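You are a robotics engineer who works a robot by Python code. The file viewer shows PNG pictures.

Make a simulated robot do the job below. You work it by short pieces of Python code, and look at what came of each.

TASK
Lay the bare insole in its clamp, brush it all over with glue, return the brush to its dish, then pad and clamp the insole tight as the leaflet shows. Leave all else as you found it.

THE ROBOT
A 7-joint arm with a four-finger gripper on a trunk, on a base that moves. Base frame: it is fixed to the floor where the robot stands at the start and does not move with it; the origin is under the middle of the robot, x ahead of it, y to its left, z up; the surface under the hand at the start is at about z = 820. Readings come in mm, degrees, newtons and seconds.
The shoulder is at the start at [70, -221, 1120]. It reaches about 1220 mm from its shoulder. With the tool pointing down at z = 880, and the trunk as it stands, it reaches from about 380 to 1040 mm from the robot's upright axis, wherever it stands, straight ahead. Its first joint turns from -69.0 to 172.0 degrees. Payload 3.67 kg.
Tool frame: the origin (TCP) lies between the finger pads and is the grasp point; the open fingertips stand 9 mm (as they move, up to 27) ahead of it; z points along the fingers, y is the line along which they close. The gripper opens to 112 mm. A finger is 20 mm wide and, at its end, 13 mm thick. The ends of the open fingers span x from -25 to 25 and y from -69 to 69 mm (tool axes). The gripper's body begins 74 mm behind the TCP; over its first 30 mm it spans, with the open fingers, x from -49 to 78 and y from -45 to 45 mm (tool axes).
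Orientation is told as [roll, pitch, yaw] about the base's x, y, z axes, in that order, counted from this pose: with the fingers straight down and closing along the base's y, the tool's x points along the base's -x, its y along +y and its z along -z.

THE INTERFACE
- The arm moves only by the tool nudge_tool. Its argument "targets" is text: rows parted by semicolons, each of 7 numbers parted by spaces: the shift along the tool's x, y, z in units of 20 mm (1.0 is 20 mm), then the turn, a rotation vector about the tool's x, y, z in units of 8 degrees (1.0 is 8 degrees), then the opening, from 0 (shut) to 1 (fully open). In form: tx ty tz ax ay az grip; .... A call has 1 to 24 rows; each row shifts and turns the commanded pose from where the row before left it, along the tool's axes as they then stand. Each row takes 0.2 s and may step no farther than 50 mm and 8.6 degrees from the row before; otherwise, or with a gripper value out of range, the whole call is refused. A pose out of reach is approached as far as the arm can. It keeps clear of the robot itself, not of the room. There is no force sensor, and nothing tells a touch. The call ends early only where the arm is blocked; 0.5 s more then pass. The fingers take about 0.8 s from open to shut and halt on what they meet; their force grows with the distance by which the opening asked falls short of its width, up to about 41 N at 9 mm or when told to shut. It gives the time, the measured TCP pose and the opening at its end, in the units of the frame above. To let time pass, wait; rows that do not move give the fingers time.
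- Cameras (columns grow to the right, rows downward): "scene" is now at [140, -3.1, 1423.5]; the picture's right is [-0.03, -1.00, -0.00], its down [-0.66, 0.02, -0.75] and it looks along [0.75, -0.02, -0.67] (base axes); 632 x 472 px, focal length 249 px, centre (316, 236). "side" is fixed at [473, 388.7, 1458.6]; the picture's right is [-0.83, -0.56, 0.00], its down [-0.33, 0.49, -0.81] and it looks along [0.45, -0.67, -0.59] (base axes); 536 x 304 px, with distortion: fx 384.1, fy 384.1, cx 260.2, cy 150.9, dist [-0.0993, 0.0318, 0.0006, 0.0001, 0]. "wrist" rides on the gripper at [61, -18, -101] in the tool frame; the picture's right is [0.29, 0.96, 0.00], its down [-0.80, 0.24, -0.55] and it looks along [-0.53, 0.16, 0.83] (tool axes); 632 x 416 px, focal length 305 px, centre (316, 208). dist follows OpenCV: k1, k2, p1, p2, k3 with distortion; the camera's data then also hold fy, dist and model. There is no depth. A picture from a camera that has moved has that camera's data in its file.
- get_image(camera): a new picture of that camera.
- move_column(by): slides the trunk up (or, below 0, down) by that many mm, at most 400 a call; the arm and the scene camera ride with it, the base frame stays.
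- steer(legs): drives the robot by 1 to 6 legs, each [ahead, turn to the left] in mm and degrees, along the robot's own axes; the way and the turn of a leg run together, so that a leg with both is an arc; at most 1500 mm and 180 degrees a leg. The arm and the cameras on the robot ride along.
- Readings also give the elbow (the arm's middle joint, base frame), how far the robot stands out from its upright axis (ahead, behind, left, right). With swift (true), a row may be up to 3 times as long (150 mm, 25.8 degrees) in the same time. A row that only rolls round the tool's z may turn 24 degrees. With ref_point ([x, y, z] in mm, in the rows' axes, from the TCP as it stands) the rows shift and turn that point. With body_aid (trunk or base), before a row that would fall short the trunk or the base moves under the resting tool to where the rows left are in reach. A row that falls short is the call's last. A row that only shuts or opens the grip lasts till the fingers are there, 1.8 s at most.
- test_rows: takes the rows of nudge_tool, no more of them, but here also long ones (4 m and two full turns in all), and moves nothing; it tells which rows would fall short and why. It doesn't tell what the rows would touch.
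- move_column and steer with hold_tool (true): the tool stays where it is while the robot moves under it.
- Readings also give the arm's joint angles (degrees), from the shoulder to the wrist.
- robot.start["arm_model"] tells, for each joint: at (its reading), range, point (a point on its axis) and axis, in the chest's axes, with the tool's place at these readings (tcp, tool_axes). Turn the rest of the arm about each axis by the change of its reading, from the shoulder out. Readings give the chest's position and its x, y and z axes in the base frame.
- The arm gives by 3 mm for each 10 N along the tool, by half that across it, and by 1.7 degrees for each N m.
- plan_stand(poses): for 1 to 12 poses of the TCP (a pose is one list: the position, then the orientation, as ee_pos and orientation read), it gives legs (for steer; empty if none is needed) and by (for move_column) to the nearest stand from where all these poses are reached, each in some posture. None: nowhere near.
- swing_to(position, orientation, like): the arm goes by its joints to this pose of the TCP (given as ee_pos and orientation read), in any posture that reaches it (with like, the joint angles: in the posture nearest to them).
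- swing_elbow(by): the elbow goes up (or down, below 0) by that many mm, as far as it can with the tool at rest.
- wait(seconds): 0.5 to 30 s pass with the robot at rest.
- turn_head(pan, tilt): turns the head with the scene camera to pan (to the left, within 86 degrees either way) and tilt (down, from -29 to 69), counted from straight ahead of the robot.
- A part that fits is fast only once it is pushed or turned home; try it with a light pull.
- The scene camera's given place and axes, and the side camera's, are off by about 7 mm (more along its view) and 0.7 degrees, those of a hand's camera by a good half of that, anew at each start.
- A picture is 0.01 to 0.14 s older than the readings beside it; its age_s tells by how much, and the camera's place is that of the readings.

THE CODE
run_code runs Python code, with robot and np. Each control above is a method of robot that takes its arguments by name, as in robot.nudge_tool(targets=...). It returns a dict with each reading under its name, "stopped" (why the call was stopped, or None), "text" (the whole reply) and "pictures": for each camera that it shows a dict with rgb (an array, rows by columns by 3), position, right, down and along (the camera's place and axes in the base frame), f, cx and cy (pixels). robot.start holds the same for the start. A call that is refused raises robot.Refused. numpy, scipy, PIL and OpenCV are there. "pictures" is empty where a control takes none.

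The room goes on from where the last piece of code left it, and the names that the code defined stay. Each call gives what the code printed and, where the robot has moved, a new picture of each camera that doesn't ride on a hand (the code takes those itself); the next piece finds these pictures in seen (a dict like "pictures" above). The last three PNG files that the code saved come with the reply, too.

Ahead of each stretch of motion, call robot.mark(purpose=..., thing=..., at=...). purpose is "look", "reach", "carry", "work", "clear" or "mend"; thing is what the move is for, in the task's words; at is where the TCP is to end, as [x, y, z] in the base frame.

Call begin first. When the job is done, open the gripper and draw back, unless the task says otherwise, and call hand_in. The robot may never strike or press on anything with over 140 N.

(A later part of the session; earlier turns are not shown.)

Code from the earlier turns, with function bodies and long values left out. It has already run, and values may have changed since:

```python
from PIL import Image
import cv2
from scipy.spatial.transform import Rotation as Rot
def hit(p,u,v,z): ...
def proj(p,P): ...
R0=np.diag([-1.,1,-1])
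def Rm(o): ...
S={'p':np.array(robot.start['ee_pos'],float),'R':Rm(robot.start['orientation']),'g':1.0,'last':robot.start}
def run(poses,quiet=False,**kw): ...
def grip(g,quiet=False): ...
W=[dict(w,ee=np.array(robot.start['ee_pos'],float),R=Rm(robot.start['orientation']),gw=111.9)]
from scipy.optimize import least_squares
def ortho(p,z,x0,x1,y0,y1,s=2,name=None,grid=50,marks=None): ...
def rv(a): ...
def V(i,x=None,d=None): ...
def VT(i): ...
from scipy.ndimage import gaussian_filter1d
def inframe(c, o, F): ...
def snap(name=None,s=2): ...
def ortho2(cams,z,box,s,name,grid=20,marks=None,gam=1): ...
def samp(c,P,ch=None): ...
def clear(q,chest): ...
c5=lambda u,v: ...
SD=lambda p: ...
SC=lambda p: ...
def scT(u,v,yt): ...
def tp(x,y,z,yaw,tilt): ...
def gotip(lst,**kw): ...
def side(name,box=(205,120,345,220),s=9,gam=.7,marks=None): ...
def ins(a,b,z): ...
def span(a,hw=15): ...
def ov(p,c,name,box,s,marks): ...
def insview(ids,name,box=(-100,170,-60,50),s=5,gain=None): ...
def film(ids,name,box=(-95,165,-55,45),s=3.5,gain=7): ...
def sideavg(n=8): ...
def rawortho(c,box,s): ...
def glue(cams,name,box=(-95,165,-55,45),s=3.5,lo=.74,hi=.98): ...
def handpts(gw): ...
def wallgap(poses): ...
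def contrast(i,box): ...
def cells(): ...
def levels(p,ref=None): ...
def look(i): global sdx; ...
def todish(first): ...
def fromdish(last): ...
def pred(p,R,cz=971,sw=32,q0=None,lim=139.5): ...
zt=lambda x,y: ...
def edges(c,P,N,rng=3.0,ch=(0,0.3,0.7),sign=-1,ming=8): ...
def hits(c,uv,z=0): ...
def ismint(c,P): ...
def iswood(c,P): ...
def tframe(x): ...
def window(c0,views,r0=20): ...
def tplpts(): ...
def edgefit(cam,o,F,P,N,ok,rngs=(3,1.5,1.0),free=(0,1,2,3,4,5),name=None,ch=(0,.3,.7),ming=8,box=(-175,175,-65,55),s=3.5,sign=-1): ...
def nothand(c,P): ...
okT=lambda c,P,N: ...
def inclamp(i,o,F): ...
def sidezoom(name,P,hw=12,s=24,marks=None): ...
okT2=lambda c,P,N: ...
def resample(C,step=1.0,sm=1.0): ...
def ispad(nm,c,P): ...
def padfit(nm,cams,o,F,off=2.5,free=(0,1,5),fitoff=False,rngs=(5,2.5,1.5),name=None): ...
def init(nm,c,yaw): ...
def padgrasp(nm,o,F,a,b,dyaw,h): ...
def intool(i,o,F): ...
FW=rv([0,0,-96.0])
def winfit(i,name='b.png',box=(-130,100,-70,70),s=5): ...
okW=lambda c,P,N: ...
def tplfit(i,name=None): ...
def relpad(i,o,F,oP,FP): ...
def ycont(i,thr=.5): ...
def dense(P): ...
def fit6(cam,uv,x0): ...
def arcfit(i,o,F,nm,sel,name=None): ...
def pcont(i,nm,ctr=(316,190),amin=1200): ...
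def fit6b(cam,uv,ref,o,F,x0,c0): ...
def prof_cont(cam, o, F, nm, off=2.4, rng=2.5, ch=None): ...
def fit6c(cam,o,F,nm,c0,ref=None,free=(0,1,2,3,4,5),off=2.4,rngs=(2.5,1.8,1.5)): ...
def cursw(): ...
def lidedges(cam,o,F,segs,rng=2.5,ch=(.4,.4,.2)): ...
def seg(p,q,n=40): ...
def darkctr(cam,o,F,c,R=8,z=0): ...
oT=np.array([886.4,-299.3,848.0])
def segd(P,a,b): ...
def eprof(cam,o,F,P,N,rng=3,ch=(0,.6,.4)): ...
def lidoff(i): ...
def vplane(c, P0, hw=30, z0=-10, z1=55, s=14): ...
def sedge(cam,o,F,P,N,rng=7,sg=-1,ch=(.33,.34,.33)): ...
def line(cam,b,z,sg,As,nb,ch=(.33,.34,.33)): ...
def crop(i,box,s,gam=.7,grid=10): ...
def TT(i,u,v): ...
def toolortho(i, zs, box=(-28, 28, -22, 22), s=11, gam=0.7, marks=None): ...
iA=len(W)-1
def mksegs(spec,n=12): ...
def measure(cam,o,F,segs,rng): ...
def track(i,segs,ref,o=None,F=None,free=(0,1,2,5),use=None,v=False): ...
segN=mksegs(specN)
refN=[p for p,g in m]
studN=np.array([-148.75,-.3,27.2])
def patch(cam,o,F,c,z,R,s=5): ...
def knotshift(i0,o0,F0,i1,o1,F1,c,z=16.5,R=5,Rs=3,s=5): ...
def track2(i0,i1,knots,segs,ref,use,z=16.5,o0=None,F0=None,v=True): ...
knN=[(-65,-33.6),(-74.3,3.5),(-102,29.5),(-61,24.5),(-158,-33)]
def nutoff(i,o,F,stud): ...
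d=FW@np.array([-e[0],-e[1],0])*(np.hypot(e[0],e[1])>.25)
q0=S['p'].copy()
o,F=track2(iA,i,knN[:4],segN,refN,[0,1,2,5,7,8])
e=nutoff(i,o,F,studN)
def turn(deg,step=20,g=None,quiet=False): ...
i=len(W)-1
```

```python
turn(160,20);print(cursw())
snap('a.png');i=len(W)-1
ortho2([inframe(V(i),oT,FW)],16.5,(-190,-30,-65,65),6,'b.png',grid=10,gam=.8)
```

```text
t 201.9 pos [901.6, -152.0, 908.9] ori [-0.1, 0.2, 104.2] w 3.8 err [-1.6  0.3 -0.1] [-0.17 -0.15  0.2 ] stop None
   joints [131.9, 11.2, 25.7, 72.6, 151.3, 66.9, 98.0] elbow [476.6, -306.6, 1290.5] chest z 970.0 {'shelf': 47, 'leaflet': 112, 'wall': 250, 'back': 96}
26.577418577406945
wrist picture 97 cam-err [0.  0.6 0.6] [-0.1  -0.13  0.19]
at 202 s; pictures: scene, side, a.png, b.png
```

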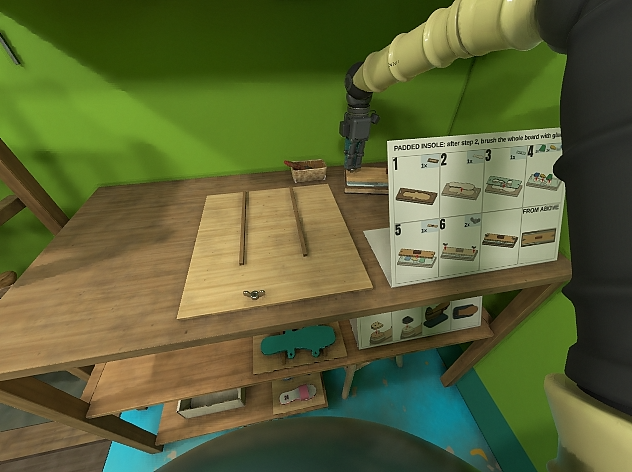

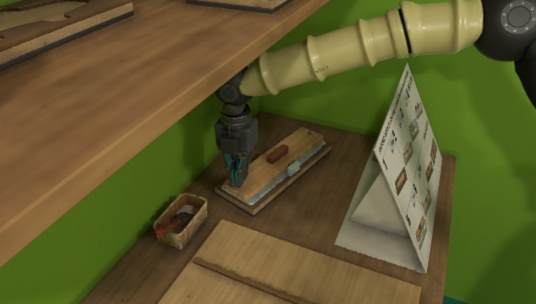

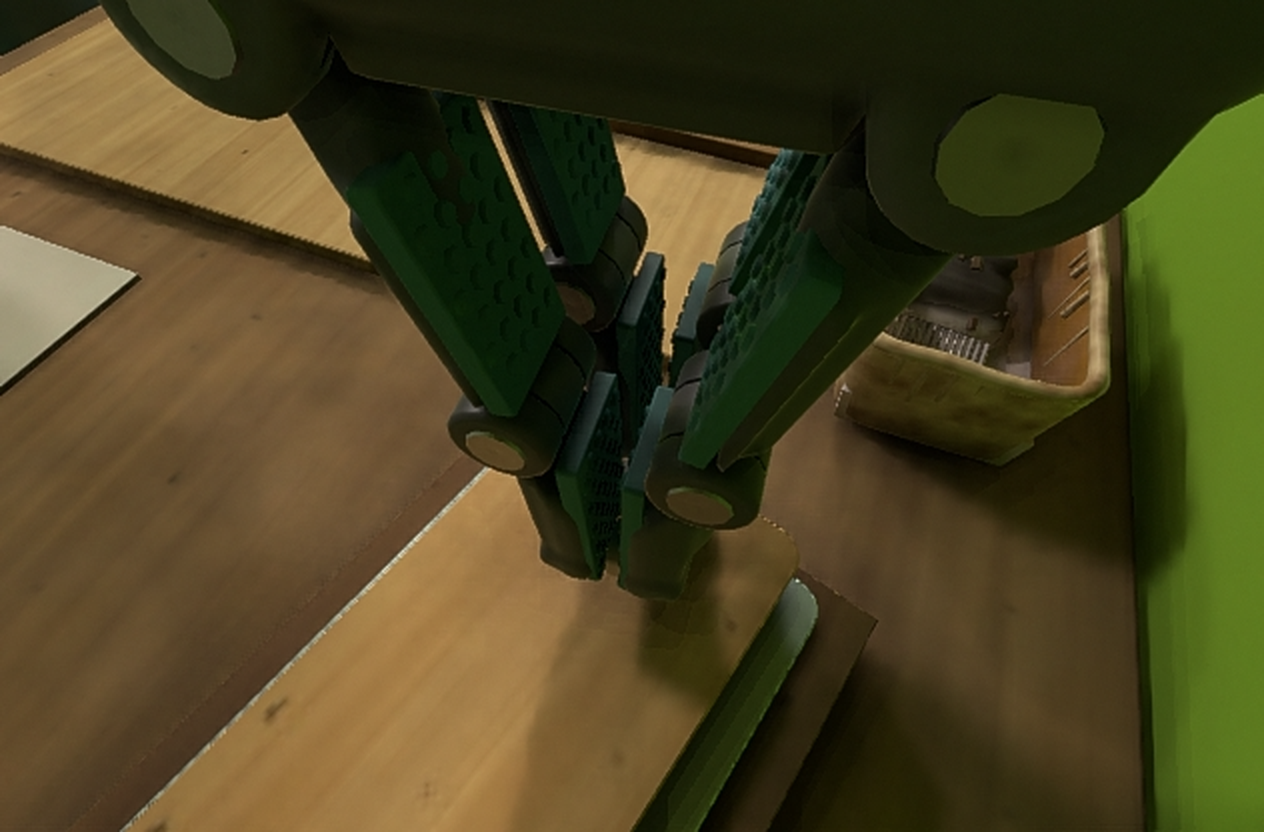

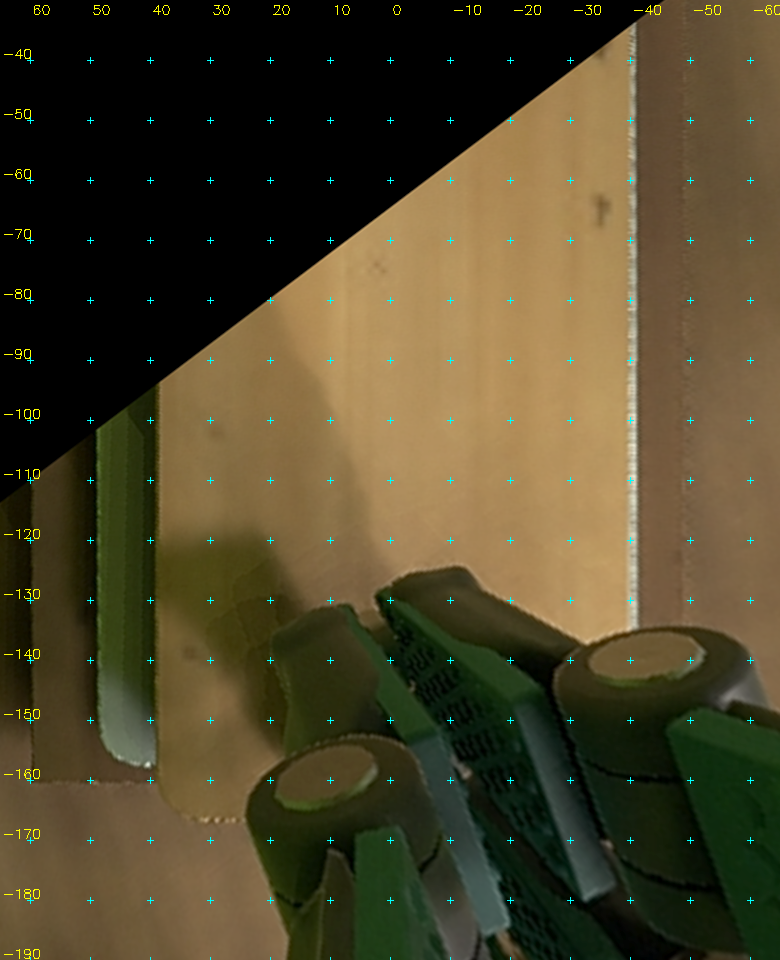

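```python
def back(dz=0.,g=52/112,deg=180,quiet=False):
    p=S['p']+[0,0,dz];R=S['R'].copy()
    rows=[(p,R,g)]
    n=8
    rows+=[(p,rv([0,0,deg*k/n])@R,g) for k in range(1,n+1)]
    return rows
q0=S['p'].copy()
run([(q0+[0,0,1.5],S['R'],0)],quiet=True)
grip(52/112,quiet=True)
snap();iO=len(W)-1
turn(-180,22.5);print(cursw())
snap('a.png');i=len(W)-1
ims=[ortho(inframe(V(k),oT,FW),31.5,-178,-120,-29,29,10,grid=5) for k in(iO,i)]
Image.fromarray((255*(np.concatenate(ims,1)/255.)**.7).astype(np.uint8)).save('b.png')
for k in(iO,i): print(inframe(V(k),oT,FW)['position'])
```

```text
wrist picture 98 cam-err [ 0.9  2.1 -0.9] [-0.1  -0.01  0.23]
t 205.3 pos [902.1, -151.6, 908.6] ori [-0.3, 0.1, -75.5] w 52.0 err [-1.1  0.7 -1.9] [0.02 0.32 0.5 ] stop None
   joints [117.2, 25.9, 60.3, 72.2, 118.6, 82.8, -66.5] elbow [508.1, -422.6, 1175.8] chest z 969.7 {'shelf': 112, 'leaflet': 40, 'wall': 120, 'back': 95}
62.50180785842428
wrist picture 99 cam-err [-0.9 -0.4 -1.5] [-0.02  0.24  0.46]
[-96.88599771  38.16110329 160.25928621]
[-200.58712052  -36.92137039  159.69713422]
at 205 s; pictures: scene, side, a.png, b.png
```

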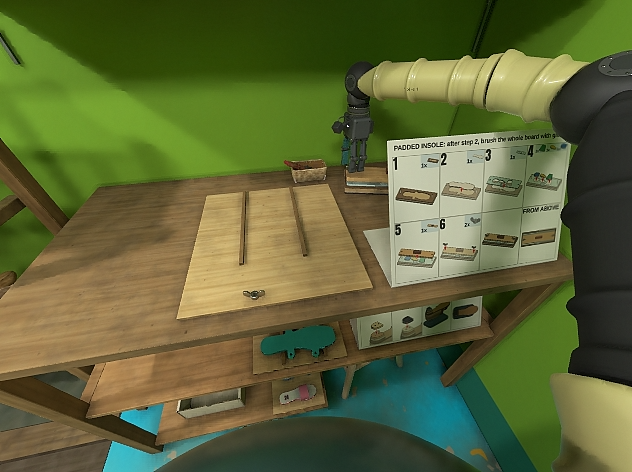

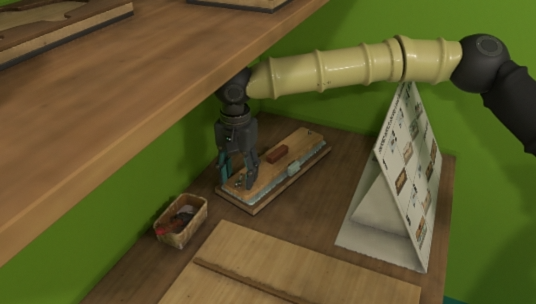

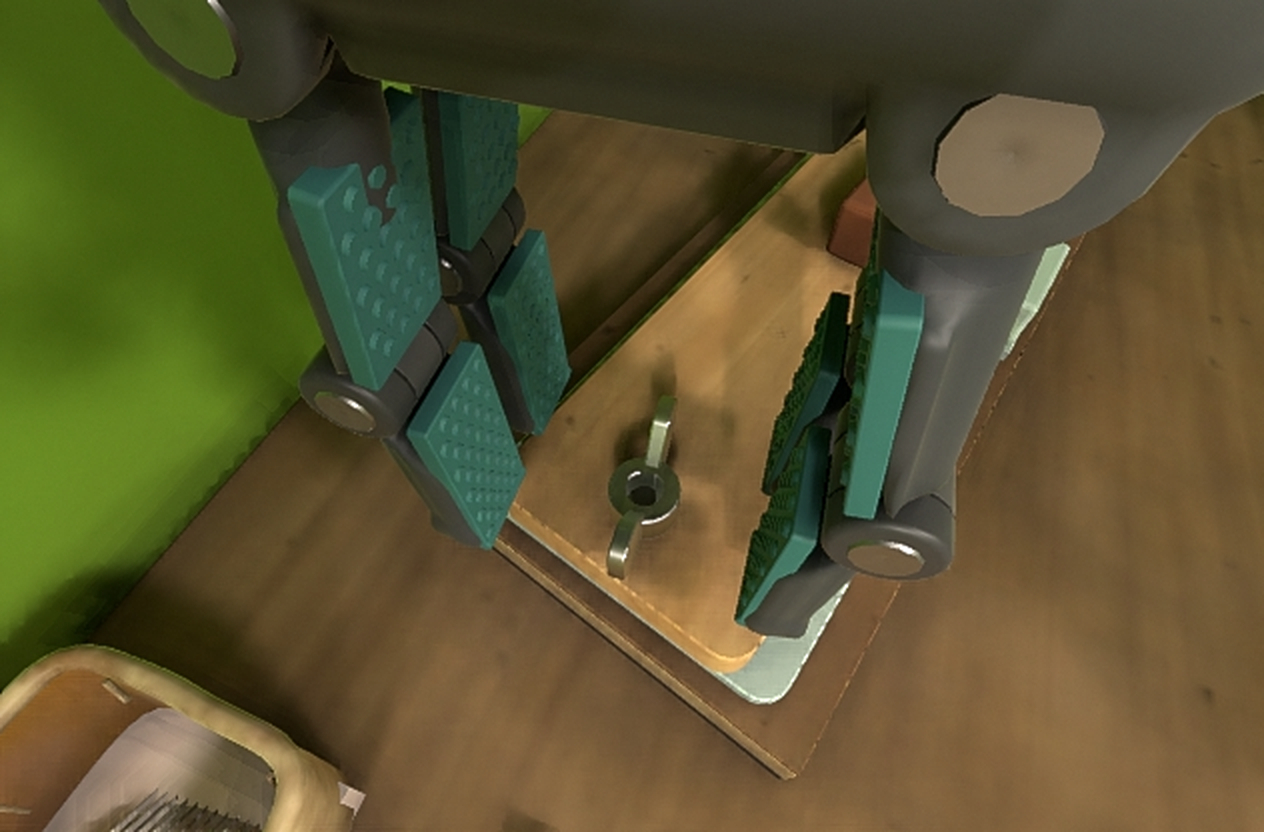

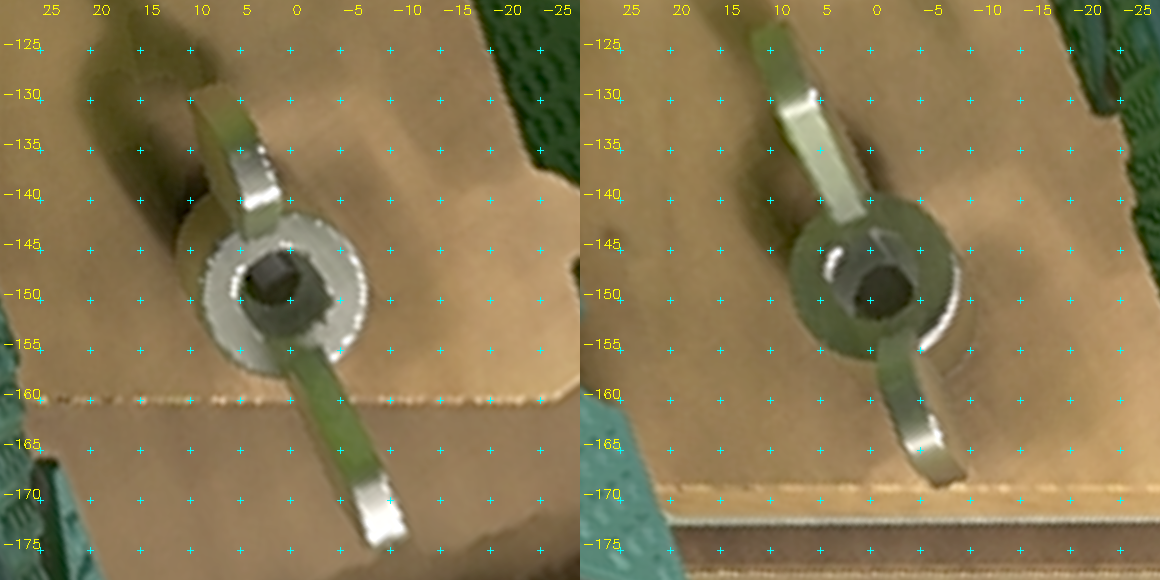

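```python
STEP=np.cumsum([18,24,24,24,24,24,24,18])
def stroke(push=0.,deg=180,backdeg=180,dz=0.,release=True):
    p=S['p'].copy();R=S['R'].copy();rows=[(p,R,0.)]
    pp=p+[0,0,-push]
    if push: rows.append((pp,R,0.))
    n=int(np.ceil(deg/23));ang=STEP if deg==180 else np.arange(1,n+1)*deg/n
    rows+=[(pp,rv([0,0,-a])@R,0.) for a in ang]
    r=run(rows);snap()
    if not release: return r
    R1=S['R'].copy();p2=p+[0,0,dz]
    rows=[(p2,R1,50/112),(p2,R1,52/112)] if (push or dz) else [(p2,R1,52/112)]
    rows+=[(p2,rv([0,0,a])@R1,52/112) for a in STEP*backdeg/180]
    r=run(rows);print('swivel',round(cursw(),1));return r
def circfit(cam,o,F,c,z,r0,rng=1.3,sg=0,ch=(.4,.4,.2),skip=None):
    cc=inframe(cam,o,F);c=np.array(c,float);th=np.radians(np.arange(0,360,6));N=np.c_[np.cos(th),np.sin(th),0*th]
    for it in range(3):
        ds=np.arange(-rng,rng+.01,.05);P=np.r_[c,z]+N*r0;pr=samp(cc,P[:,None]+N[:,None]*ds[None,:,None],list(ch))
        g=gaussian_filter1d(pr,4,axis=1,order=1)*20;g=abs(g) if sg==0 else g*sg;j=g.argmax(1);k=(g.max(1)>6)&(j>0)&(j<len(ds)-1)
        if skip is not None: k&=skip(N)
        d=ds[j][k];A=np.c_[N[k,:2],np.ones(k.sum())];x=least_squares(lambda x:A@x-d,np.zeros(3),loss='cauchy',f_scale=.15).x;c=c+x[:2];r0+=x[2]
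    return c,r0
stroke(push=1.0,dz=-.5)
snap('a.png');i=len(W)-1
Image.fromarray(np.concatenate([toolortho(k,[29.3],(-14,14,-14,14),20) for k in (99,i)],1)).save('b.png')
```

```text
t 208.2 pos [901.6, -151.6, 908.3] ori [0.1, -0.1, 103.9] w 4.2 err [-1.6  0.7 -1.2] [ 0.07  0.12 -0.1 ] stop None
   joints [129.4, 15.3, 33.2, 72.5, 143.1, 69.9, 103.0] elbow [478.1, -339.7, 1265.7] chest z 969.7 {'shelf': 58, 'leaflet': 100, 'wall': 212, 'back': 96}
wrist picture 100 cam-err [-1.4  2.  -0.6] [ 0.16  0.19 -0.12]
t 210.9 pos [901.4, -151.7, 908.3] ori [-0.1, 0.0, -75.6] w 51.8 err [-1.8  0.6 -1.7] [-0.02  0.1   0.4 ] stop None
   joints [116.3, 26.5, 62.2, 72.4, 117.0, 83.6, -65.7] elbow [505.0, -422.3, 1166.5] chest z 969.8 {'shelf': 116, 'leaflet': 35, 'wall': 114, 'back': 96}
swivel 64.3
wrist picture 101 cam-err [-2.   0.8 -1.2] [-0.12 -0.04  0.35]
at 211 s; pictures: scene, side, a.png, b.png
```

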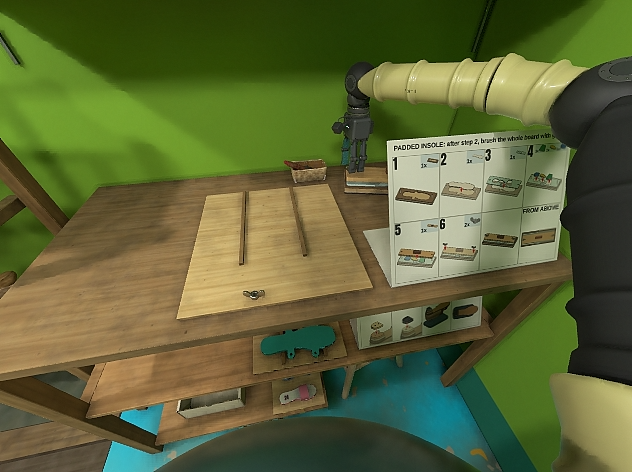

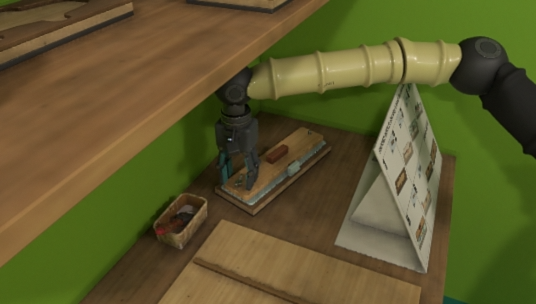

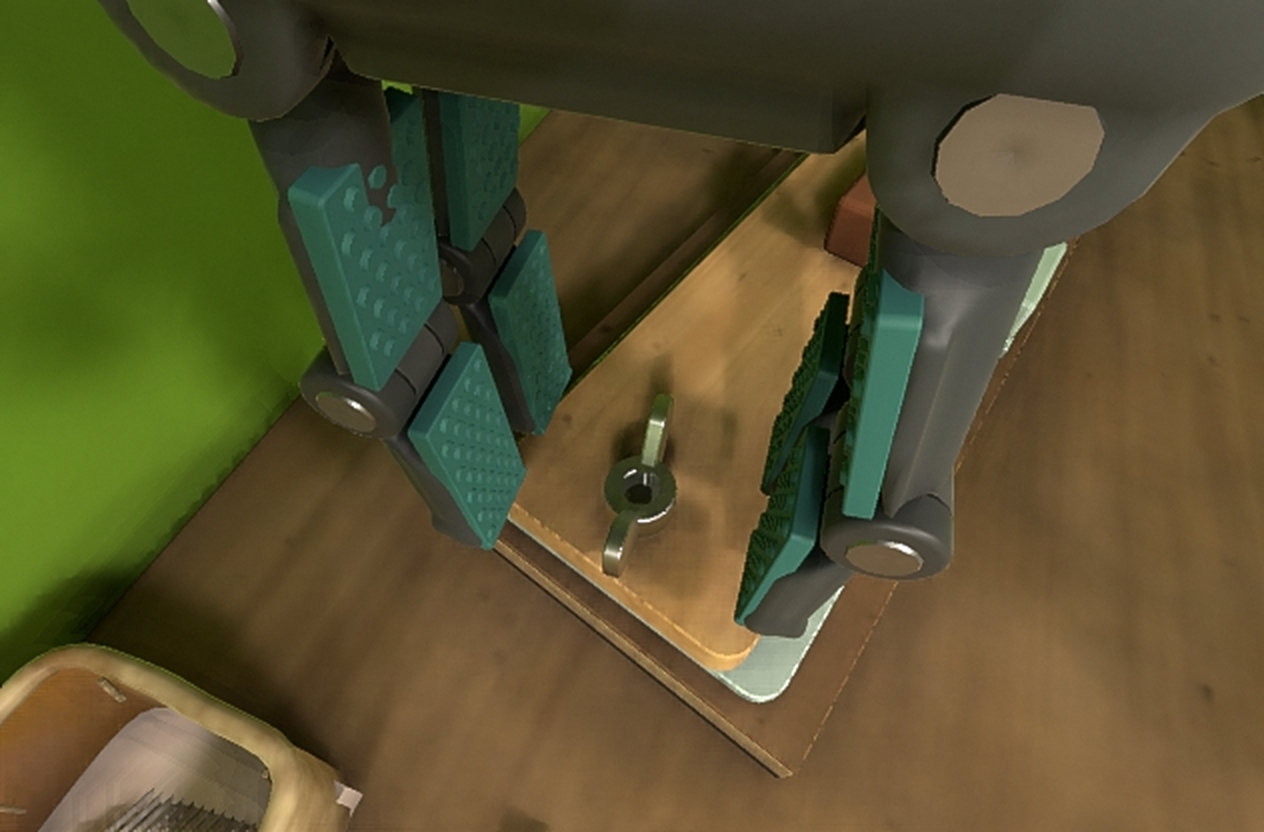

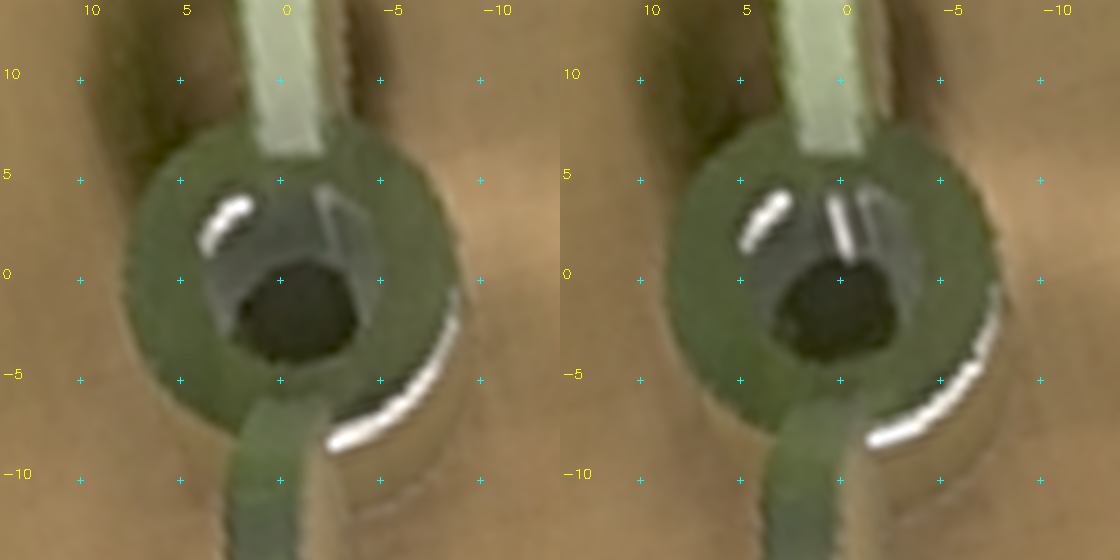

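```python
def boredepth(i,z=29.3,c0=(0,0),v=True):
    cam=VT(i);o=np.array([0,0,z])
    hub,rh=circfit(cam,o,R0,c0,0,8.3,rng=1.6,ch=(1,-.3,0),sg=1,skip=lambda N:(abs(N[:,1])>.45)&~((N[:,0]<0)&(N[:,1]<0)))
    st,rs=circfit(cam,o,R0,hub+[-1.9,-.4],0,2.95,rng=1.0,sg=1,skip=lambda N:N[:,0]>-.3)
    if v: print(i,'hub',hub.round(2),round(rh,2),'stud',st.round(2),round(rs,2),'far edge rel',round(st[0]+rs-hub[0],2),'rel y',round(st[1]-hub[1],2))
    return hub,st,rs
for k in (98,99,101): boredepth(k)
def prof(i,y,z=29.3):
    c=inframe(VT(i),np.array([0,0,z]),R0);xs=np.arange(-12,12,.1);P=np.stack([xs,np.full_like(xs,y),0*xs],-1)
    pr=np.mean([samp(c,P+[0,d,0],[.4,.4,.2]) for d in(-.3,0,.3)],0);g=gaussian_filter1d(pr,2,order=1)*10
    j=[k for k in range(1,len(xs)-1) if abs(g[k])>8 and abs(g[k])>=abs(g[k-1]) and abs(g[k])>=abs(g[k+1])];return [(round(xs[k],1),round(g[k])) for k in j]
print(prof(99,-.6));print(prof(101,1.3))
sidezoom('c.png',oT+FW@(studN+[0,0,0]),hw=14,s=30)
ps_=[robot.get_image(camera='scene')['pictures']['scene'] for _ in range(8)]
im=np.mean([q['rgb'] for q in ps_],0).astype(np.uint8)
Image.fromarray(im).crop((335,150,375,190)).resize((800,800),Image.LANCZOS).save('b.png')
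Image.fromarray(np.concatenate([toolortho(k,[29.3],(-24,28,-16,16),12) for k in (87,98,101)],1)).save('a.png')
```

```text
98 hub [-0.42 -0.64] 8.27 stud [-2.16 -0.6 ] 2.91 far edge rel 1.18 rel y 0.04
99 hub [ 0.26 -0.47] 8.46 stud [-2.01 -0.94] 3.01 far edge rel 0.73 rel y -0.47
101 hub [0.28 0.5 ] 8.45 stud [-1.89  0.13] 3.04 far edge rel 0.87 rel y -0.37
[(np.float64(-6.1), -27), (np.float64(-5.2), 9), (np.float64(-4.2), -41), (np.float64(0.9), 34), (np.float64(1.7), -9), (np.float64(6.3), 89), (np.float64(7.2), -10), (np.float64(9.1), 10), (np.float64(9.9), 8)]
[(np.float64(-9.0), 10), (np.float64(-6.1), -21), (np.float64(-4.0), -41), (np.float64(0.9), 38), (np.float64(1.9), -11), (np.float64(6.4), 88), (np.float64(7.8), 8), (np.float64(8.7), 14)]
at 211 s; pictures: c.png, b.png, a.png
```

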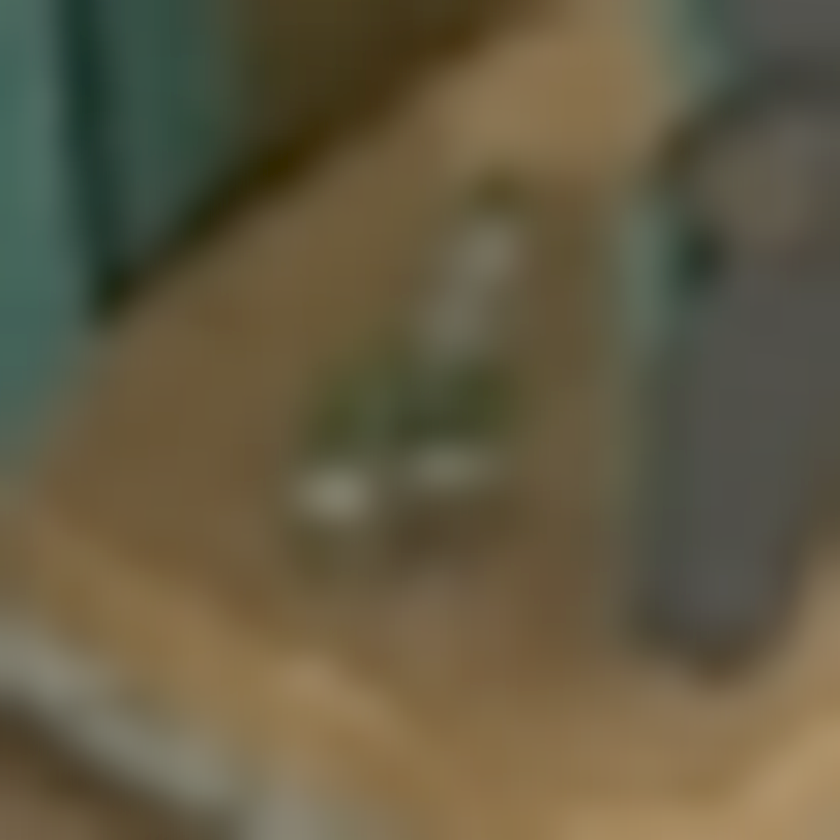

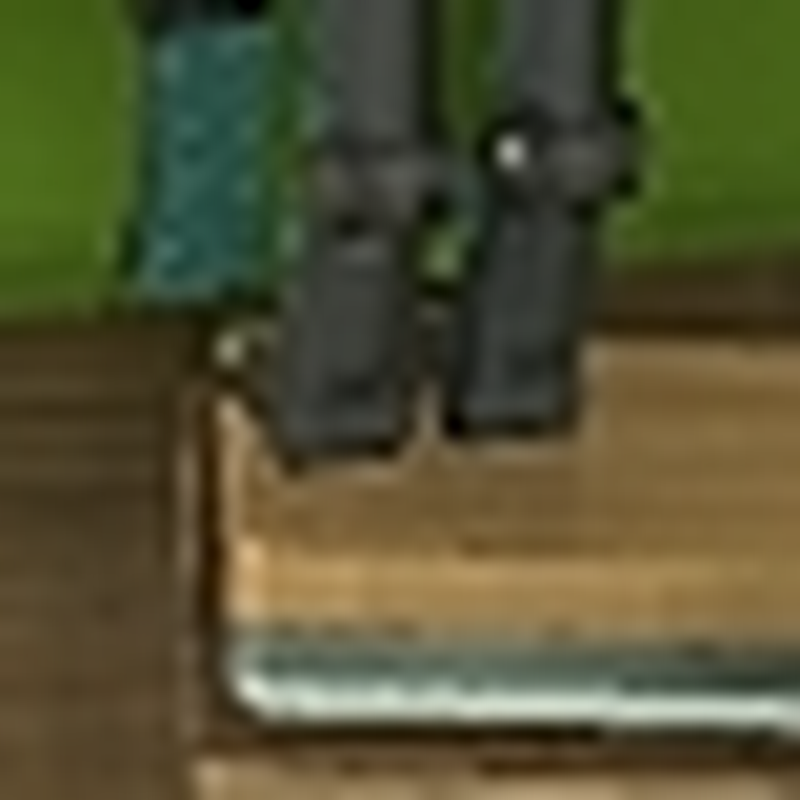

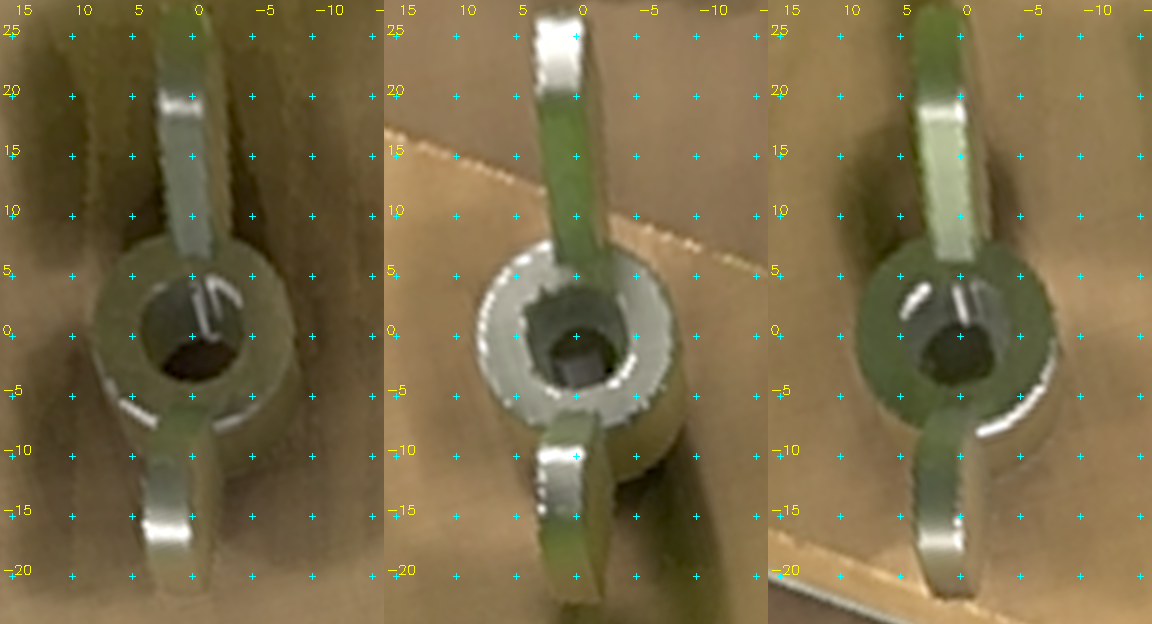

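```python
def track3(i0,i1,knots,z=16.5,o0=None,F0=None,o=None,v=True,free=(0,1,2,5)):
    o0=oT if o0 is None else o0;F0=FW if F0 is None else F0;o=o0.copy() if o is None else o;F=F0.copy()
    for it in range(3):
        c=inframe(V(i1),o,F)
        ks=[knotshift(i0,o0,F0,i1,o,F,k,z,R=4) for k in knots];kuv=[proj(c,np.r_[np.array(k)+d,z]) for k,(d,q) in zip(knots,ks)]
        def f(x4):
            cc=inframe(V(i1),o+F@x4[:3],F@rv([0,0,x4[3]]))
            return np.r_[np.concatenate([(hit(cc,*u,z)[:2]-k)*(q>.7) for u,k,(d,q) in zip(kuv,knots,ks)]),x4*.01]
        r=least_squares(f,np.zeros(4),loss='soft_l1',f_scale=.2);o=o+F@r.x[:3];F=F@rv([0,0,r.x[3]])
    if v: print('res',r.fun[:-4].round(2),'q',[round(float(q),2) for d,q in ks],'shift',(FW.T@(o-oT)).round(2))
    return o,F
kn2=[(-65,-33.6),(-74.3,3.5),(-102,29.5),(-138.5,33)]
for k in (97,98,100):
    o,F=track3(iA,k,kn2);nutoff(k,o,F,studN)
    if k==98:
        hub,st,rs=boredepth(98);c=inframe(V(98),o,F)
        for nm,p in(('hub',hub),('stud',st)):
            uv=proj(inframe(VT(98),np.array([0,0,29.3]),R0),np.r_[p,0]);print(nm,[hit(c,*uv,z).round(2) for z in(27.2,29,31,33)])
for k in (94,95):
    o,F=track3(iA,k,[(-65,-33.6),(-74.3,3.5),(-61,24.5),(-102,29.5)]);nutoff(k,o,F,studN)
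```

```text
res [ 0. -0. -0. -0. -0.  0.  0. -0.] q [1.0, 0.42, 0.8, 0.68] shift [-0.17  0.18  2.24]
nut bottom - stud top [ 0.43  0.49 -8.11] tilt [0.12033 0.14898]
res [ 0. -0. -0. -0. -0.  0.  0.  0.] q [0.99, 0.38, 0.73, 0.51] shift [-0.82  0.82  2.25]
nut bottom - stud top [ 0.08  0.22 -8.04] tilt [0.14325 0.04584]
98 hub [-0.42 -0.64] 8.27 stud [-2.16 -0.6 ] 2.91 far edge rel 1.18 rel y 0.04
hub [array([-1.4933e+02,  1.0000e-02,  2.7200e+01]), array([-148.6 ,    0.53,   29.  ]), array([-147.78,    1.1 ,   31.  ]), array([-146.97,    1.67,   33.  ])]
stud [array([-147.66,    0.59,   27.2 ]), array([-146.95,    1.09,   29.  ]), array([-146.16,    1.66,   31.  ]), array([-145.37,    2.22,   33.  ])]
res [-0. -0. -0. -0.  0. -0.  0. -0.] q [0.99, 0.37, 0.84, 0.57] shift [-0.56 -0.53  2.11]
nut bottom - stud top [-0.15  0.41 -8.61] tilt [-0.09741 -0.16617]
res [ 0.02  0.01 -0.07 -0.    0.04 -0.01 -0.    0.  ] q [1.0, 0.98, 0.97, 0.66] shift [ 0.65 -0.64  1.23]
nut bottom - stud top [ 0.29  0.16 -6.43] tilt [-0.06876 -0.01146]
res [ 0.02  0.01 -0.05 -0.01  0.03 -0.    0.    0.  ] q [1.0, 0.97, 0.97, 0.67] shift [ 0.67 -0.53  1.1 ]
nut bottom - stud top [ 0.26  0.29 -6.33] tilt [-0.0573  -0.09168]
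at 211 s; pictures: none, as the robot has not moved
```

```python
from scipy.ndimage import map_coordinates
def photofit(i0,i1,pts,free=(0,1,2,5),o=None,F=None,x0=None,sm=1.0):
    # rigid shift (in frame o,F) of 3-D points that carries their look in picture i0 to picture i1
    o=oT if o is None else o;F=FW if F is None else F
    def prep(i):
        a=np.asarray(W[i]['rgb']).astype(np.float32);return [cv2.GaussianBlur(a[...,k],(0,0),sm)-cv2.GaussianBlur(a[...,k],(0,0),6) for k in range(3)]
    A,B=prep(i0),prep(i1);c0,c1=inframe(V(i0),o,F),inframe(V(i1),o,F);m=pts.mean(0)
    def sam(I,c,P):
        uv=proj(c,P)-.5;return np.concatenate([map_coordinates(ch,[uv[:,1],uv[:,0]],order=1) for ch in I])
    a=sam(A,c0,pts)
    def f(z):
        x=np.zeros(6);x[list(free)]=z;return sam(B,c1,(pts-m)@rv(x[3:]).T+m+x[:3])-a
    r=least_squares(f,np.zeros(len(free)) if x0 is None else x0,loss='soft_l1',f_scale=3,diff_step=None,x_scale=1,jac='3-point')
    return r.x,np.abs(r.fun).mean(),m
def grid(a0,a1,b0,b1,z,st=.5):
    A_,B_=np.meshgrid(np.arange(a0,a1,st),np.arange(b0,b1,st));return np.c_[A_.ravel(),B_.ravel(),np.full(A_.size,z)]
clp=np.r_[grid(-168,-163,-30,25,17.3),grid(-168,-158,-41,-30,17.3),grid(-177,-171,-64,30,-5),grid(-175,-160,-66,-59,-5),grid(-70,-30,36,42,17.3),grid(-40,-33,-3,13,17.3),grid(-168,-160,-52,-42,-1)]
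ax_=rv([0,0,20])[:,0];ay_=rv([0,0,20])[:,1]
def nutpts(z0):
    P=[];th=np.radians(np.arange(0,360,4))
    for r in np.arange(6.8,9.3,.3): P.append(np.c_[r*np.cos(th),r*np.sin(th),0*th])
    for s_ in(-1,1):
        for r,h in((10,3.5),(12,6.5),(14,9.5),(16,10.5),(18,10),(19.5,8.5),(20.3,7),(20.8,5),(21.3,4)):
            for y in np.arange(-3,3.1,.4):
                for dr in(-.6,0,.6): P.append((s_*(r+dr)*ax_+y*ay_+[0,0,h])[None])
    return np.concatenate(P)+[-147.9,-.5,z0]
x,e,m=photofit(99,101,clp);print('clamp',x.round(2),e.round(2),m)
xc=x.copy();mc=m
x,e,m=photofit(99,101,nutpts(31),x0=np.r_[xc[:3],0]);print('nut',x.round(2),e.round(2))
print('nut relative to clamp',(x[:3]-((m-mc)@rv([0,0,xc[3]]).T+mc+xc[:3]-m)).round(2))
```

```text
clamp [-0.72  0.1   0.35 -0.03] 1.86 [-140.47476447  -10.06359354    6.27530283]
nut [-0.57  0.23 -0.58 -0.21] 2.15
nut relative to clamp [ 0.14  0.12 -0.93]
at 211 s; pictures: none, as the robot has not moved
```

```python
def descent(i0,i1,z0,clp=clp,pts=None):
    xc,e,mc=photofit(i0,i1,clp)
    pts=nutpts(z0) if pts is None else pts;m=pts.mean(0);base=(m-mc)@rv([0,0,xc[3]]).T+mc+xc[:3]-m
    best=min((photofit(i0,i1,pts,x0=np.r_[base+[0,0,dz],0]) for dz in(0,-.7,-1.4)),key=lambda r:r[1]);x,e2,m=best;d=x[:3]-base
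    c=inframe(V(i1),oT,FW)['position']-m;u=c[:2]/c[2];dzc=d[2]-(d[:2]@u)/(u@u)
    print(i0,'->',i1,'nut rel clamp',d.round(2),'yaw',(x[3]-xc[3]).round(1),'dz if no side shift',dzc.round(2),'err',e.round(2),e2.round(2),'clamp shift',xc.round(2));return d
prev=101
for n_ in range(2):
    stroke(dz=-.6)
    snap('a.png');i=len(W)-1;descent(prev,i,30.3-.7*n_);prev=i
    L=S['last'];cl=clear(L['joint angles'],L['chest position'])
    if cl['leaflet']<25: break
boredepth(i)
Image.fromarray(np.concatenate([toolortho(k,[29.3],(-14,14,-14,14),20) for k in (101,i)],1)).save('b.png')
```

```text
t 213.6 pos [901.7, -151.7, 908.7] ori [0.0, -0.2, 104.0] w 4.0 err [-1.5  0.6 -1.3] [ 0.19  0.05 -0.  ] stop None
   joints [129.1, 15.7, 33.8, 72.5, 142.6, 70.0, 103.1] elbow [481.0, -341.6, 1266.4] chest z 970.9 {'shelf': 59, 'leaflet': 100, 'wall': 210, 'back': 95}
wrist picture 102 cam-err [ 0.4  0.9 -2.5] [0.23 0.08 0.02]
t 216.2 pos [901.8, -151.5, 908.6] ori [-0.1, 0.2, -75.5] w 51.6 err [-1.4  0.8 -0.8] [0.17 0.15 0.5 ] stop None
   joints [116.1, 26.6, 62.6, 72.4, 116.9, 83.8, -65.9] elbow [510.1, -423.8, 1165.7] chest z 969.1 {'shelf': 117, 'leaflet': 33, 'wall': 116, 'back': 95}
swivel 64.7
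wrist picture 103 cam-err [-0.8  0.4 -0.4] [ 0.02 -0.08  0.55]
101 -> 103 nut rel clamp [ 0.03 -0.07 -0.71] yaw -0.1 dz if no side shift -0.74 err 2.09 2.53 clamp shift [-0.01  0.31  0.34  0.15]
t 219.0 pos [901.9, -151.1, 906.7] ori [0.1, 0.0, 104.2] w 3.9 err [-1.3  1.2 -2.7] [-0.02  0.1   0.2 ] stop None
   joints [128.8, 16.1, 34.7, 72.6, 141.4, 70.4, 103.6] elbow [482.8, -350.2, 1265.4] chest z 969.6 {'shelf': 61, 'leaflet': 97, 'wall': 207, 'back': 96}
wrist picture 104 cam-err [-0.1  2.6 -2.5] [0.   0.1  0.26]
t 221.7 pos [902.4, -153.5, 908.2] ori [-0.1, 0.1, -75.5] w 52.1 err [-0.8 -1.2 -0.6] [0.07 0.12 0.5 ] stop None
   joints [115.9, 26.7, 62.8, 72.6, 116.5, 83.8, -65.6] elbow [508.4, -429.0, 1167.8] chest z 971.6 {'shelf': 116, 'leaflet': 34, 'wall': 113, 'back': 94}
swivel 64.9
wrist picture 105 cam-err [-2.4  0.2 -0.5] [-0.02  0.    0.27]
103 -> 105 nut rel clamp [-0.07 -0.01 -0.4 ] yaw 0.2 dz if no side shift -0.52 err 2.07 2.1 clamp shift [ 0.66 -0.01 -0.68 -0.09]
105 hub [-0.96  0.24] 8.4 stud [-2.45  0.1 ] 3.13 far edge rel 1.64 rel y -0.15
at 222 s; pictures: scene, side, a.png, b.png
```

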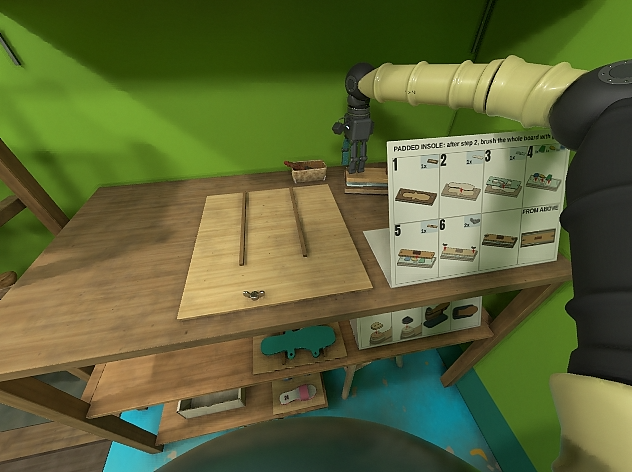

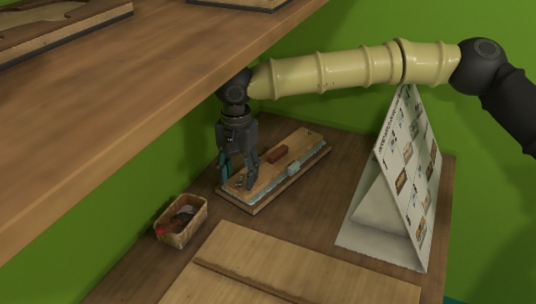

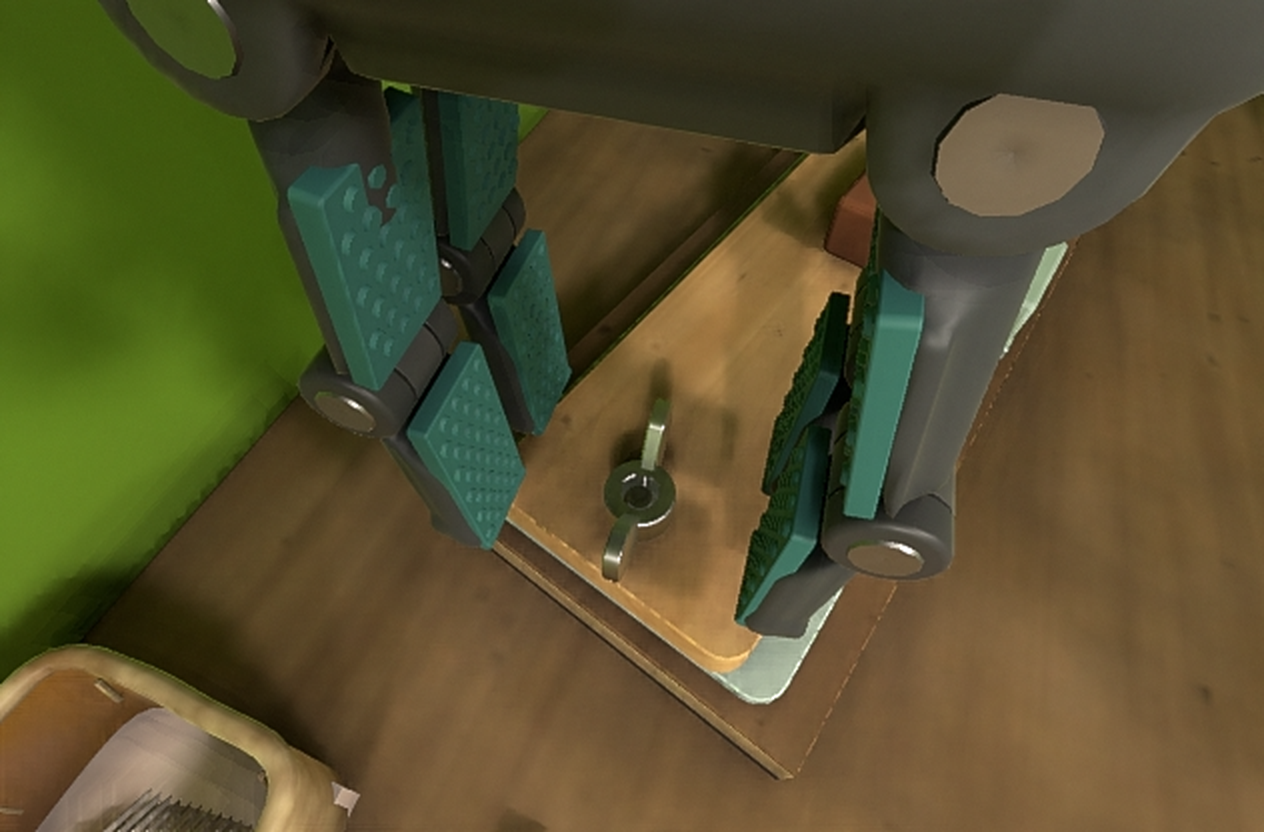

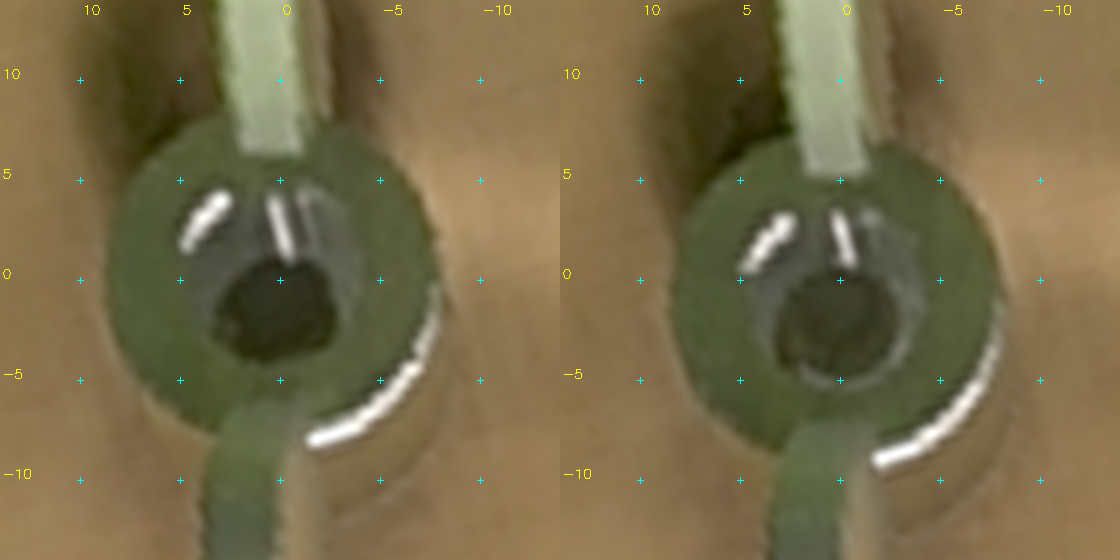

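```python
sref=SD(sideavg(10))
def lidlift(ref=None,cur=None):
    ref=sref if ref is None else ref;cur=SD(sideavg(10)) if cur is None else cur;out=[]
    for P in (np.r_[grid(100,172,-46,-33,17,1),grid(158,172,-33,42,17,1),grid(100,160,33,44,17,1)],grid(-30,30,-14,14,30,1),np.r_[grid(-60,170,-70,-58,-10,1)]):
        def prep(c): 
            a=np.asarray(c['rgb']).astype(np.float32);return [a[...,k]-cv2.GaussianBlur(a[...,k],(0,0),3) for k in range(3)]
        A,B=prep(ref),prep(cur);c=inframe(ref,oT,FW)
        def sam(I,Q):
            uv=proj(c,Q)-.5;return np.concatenate([map_coordinates(ch,[uv[:,1],uv[:,0]],order=3) for ch in I])
        a=sam(A,P);zs=np.arange(-3,10,.25);e=[np.mean((sam(B,P+[0,0,z])-a)**2) for z in zs];out.append(zs[int(np.argmin(e))])
    print('apparent rise: lid far end, handle, clamp edge',out);return out
def release_back(dz=-.6,backdeg=180):
    p2=S['p']+[0,0,dz];R1=S['R'].copy()
    rows=[(p2,R1,50/112),(p2,R1,52/112)] if dz else [(p2,R1,52/112)]
    n=int(np.ceil(backdeg/23));ang=STEP if backdeg==180 else np.arange(1,n+1)*backdeg/n
    rows+=[(p2,rv([0,0,a])@R1,52/112) for a in ang]
    r=run(rows);print('swivel',round(cursw(),1));return r
r=stroke(release=False);o_=lidlift()
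if o_[0]<.8 and abs(np.degrees(Rot.from_matrix(Rm(r['orientation'])@S['R'].T).as_rotvec())[2])<.7:
    release_back();snap('a.png');i=len(W)-1;descent(prev,i,29);prev=i;boredepth(i)
```

```text
t 224.4 pos [901.6, -151.0, 908.0] ori [0.1, 0.0, 104.1] w 3.9 err [-1.6  1.3 -0.8] [-0.02  0.1   0.1 ] stop None
   joints [128.7, 16.1, 34.9, 72.4, 141.4, 70.7, 103.7] elbow [485.3, -348.5, 1262.2] chest z 969.0 {'shelf': 62, 'leaflet': 97, 'wall': 206, 'back': 95}
wrist picture 106 cam-err [-1.   1.2 -1.8] [ 0.05  0.21 -0.02]
apparent rise: lid far end, handle, clamp edge [np.float64(0.0), np.float64(0.25), np.float64(0.0)]
t 227.4 pos [901.6, -152.3, 907.4] ori [0.0, 0.0, -75.5] w 51.9 err [-1.6 -0.  -0.8] [0.  0.  0.5] stop None
   joints [116.1, 26.6, 62.5, 72.5, 116.9, 83.6, -65.8] elbow [508.4, -425.0, 1164.9] chest z 969.2 {'shelf': 118, 'leaflet': 33, 'wall': 114, 'back': 95}
swivel 64.6
wrist picture 107 cam-err [-1.7 -0.  -0. ] [-0.    0.01  0.39]
105 -> 107 nut rel clamp [ 0.    0.06 -0.89] yaw -0.0 dz if no side shift -0.81 err 1.93 2.19 clamp shift [-0.06 -0.56  0.78  0.06]
107 hub [-0.46 -0.23] 8.4 stud [-1.63 -0.36] 3.1 far edge rel 1.93 rel y -0.13
at 227 s; pictures: scene, side, a.png
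```

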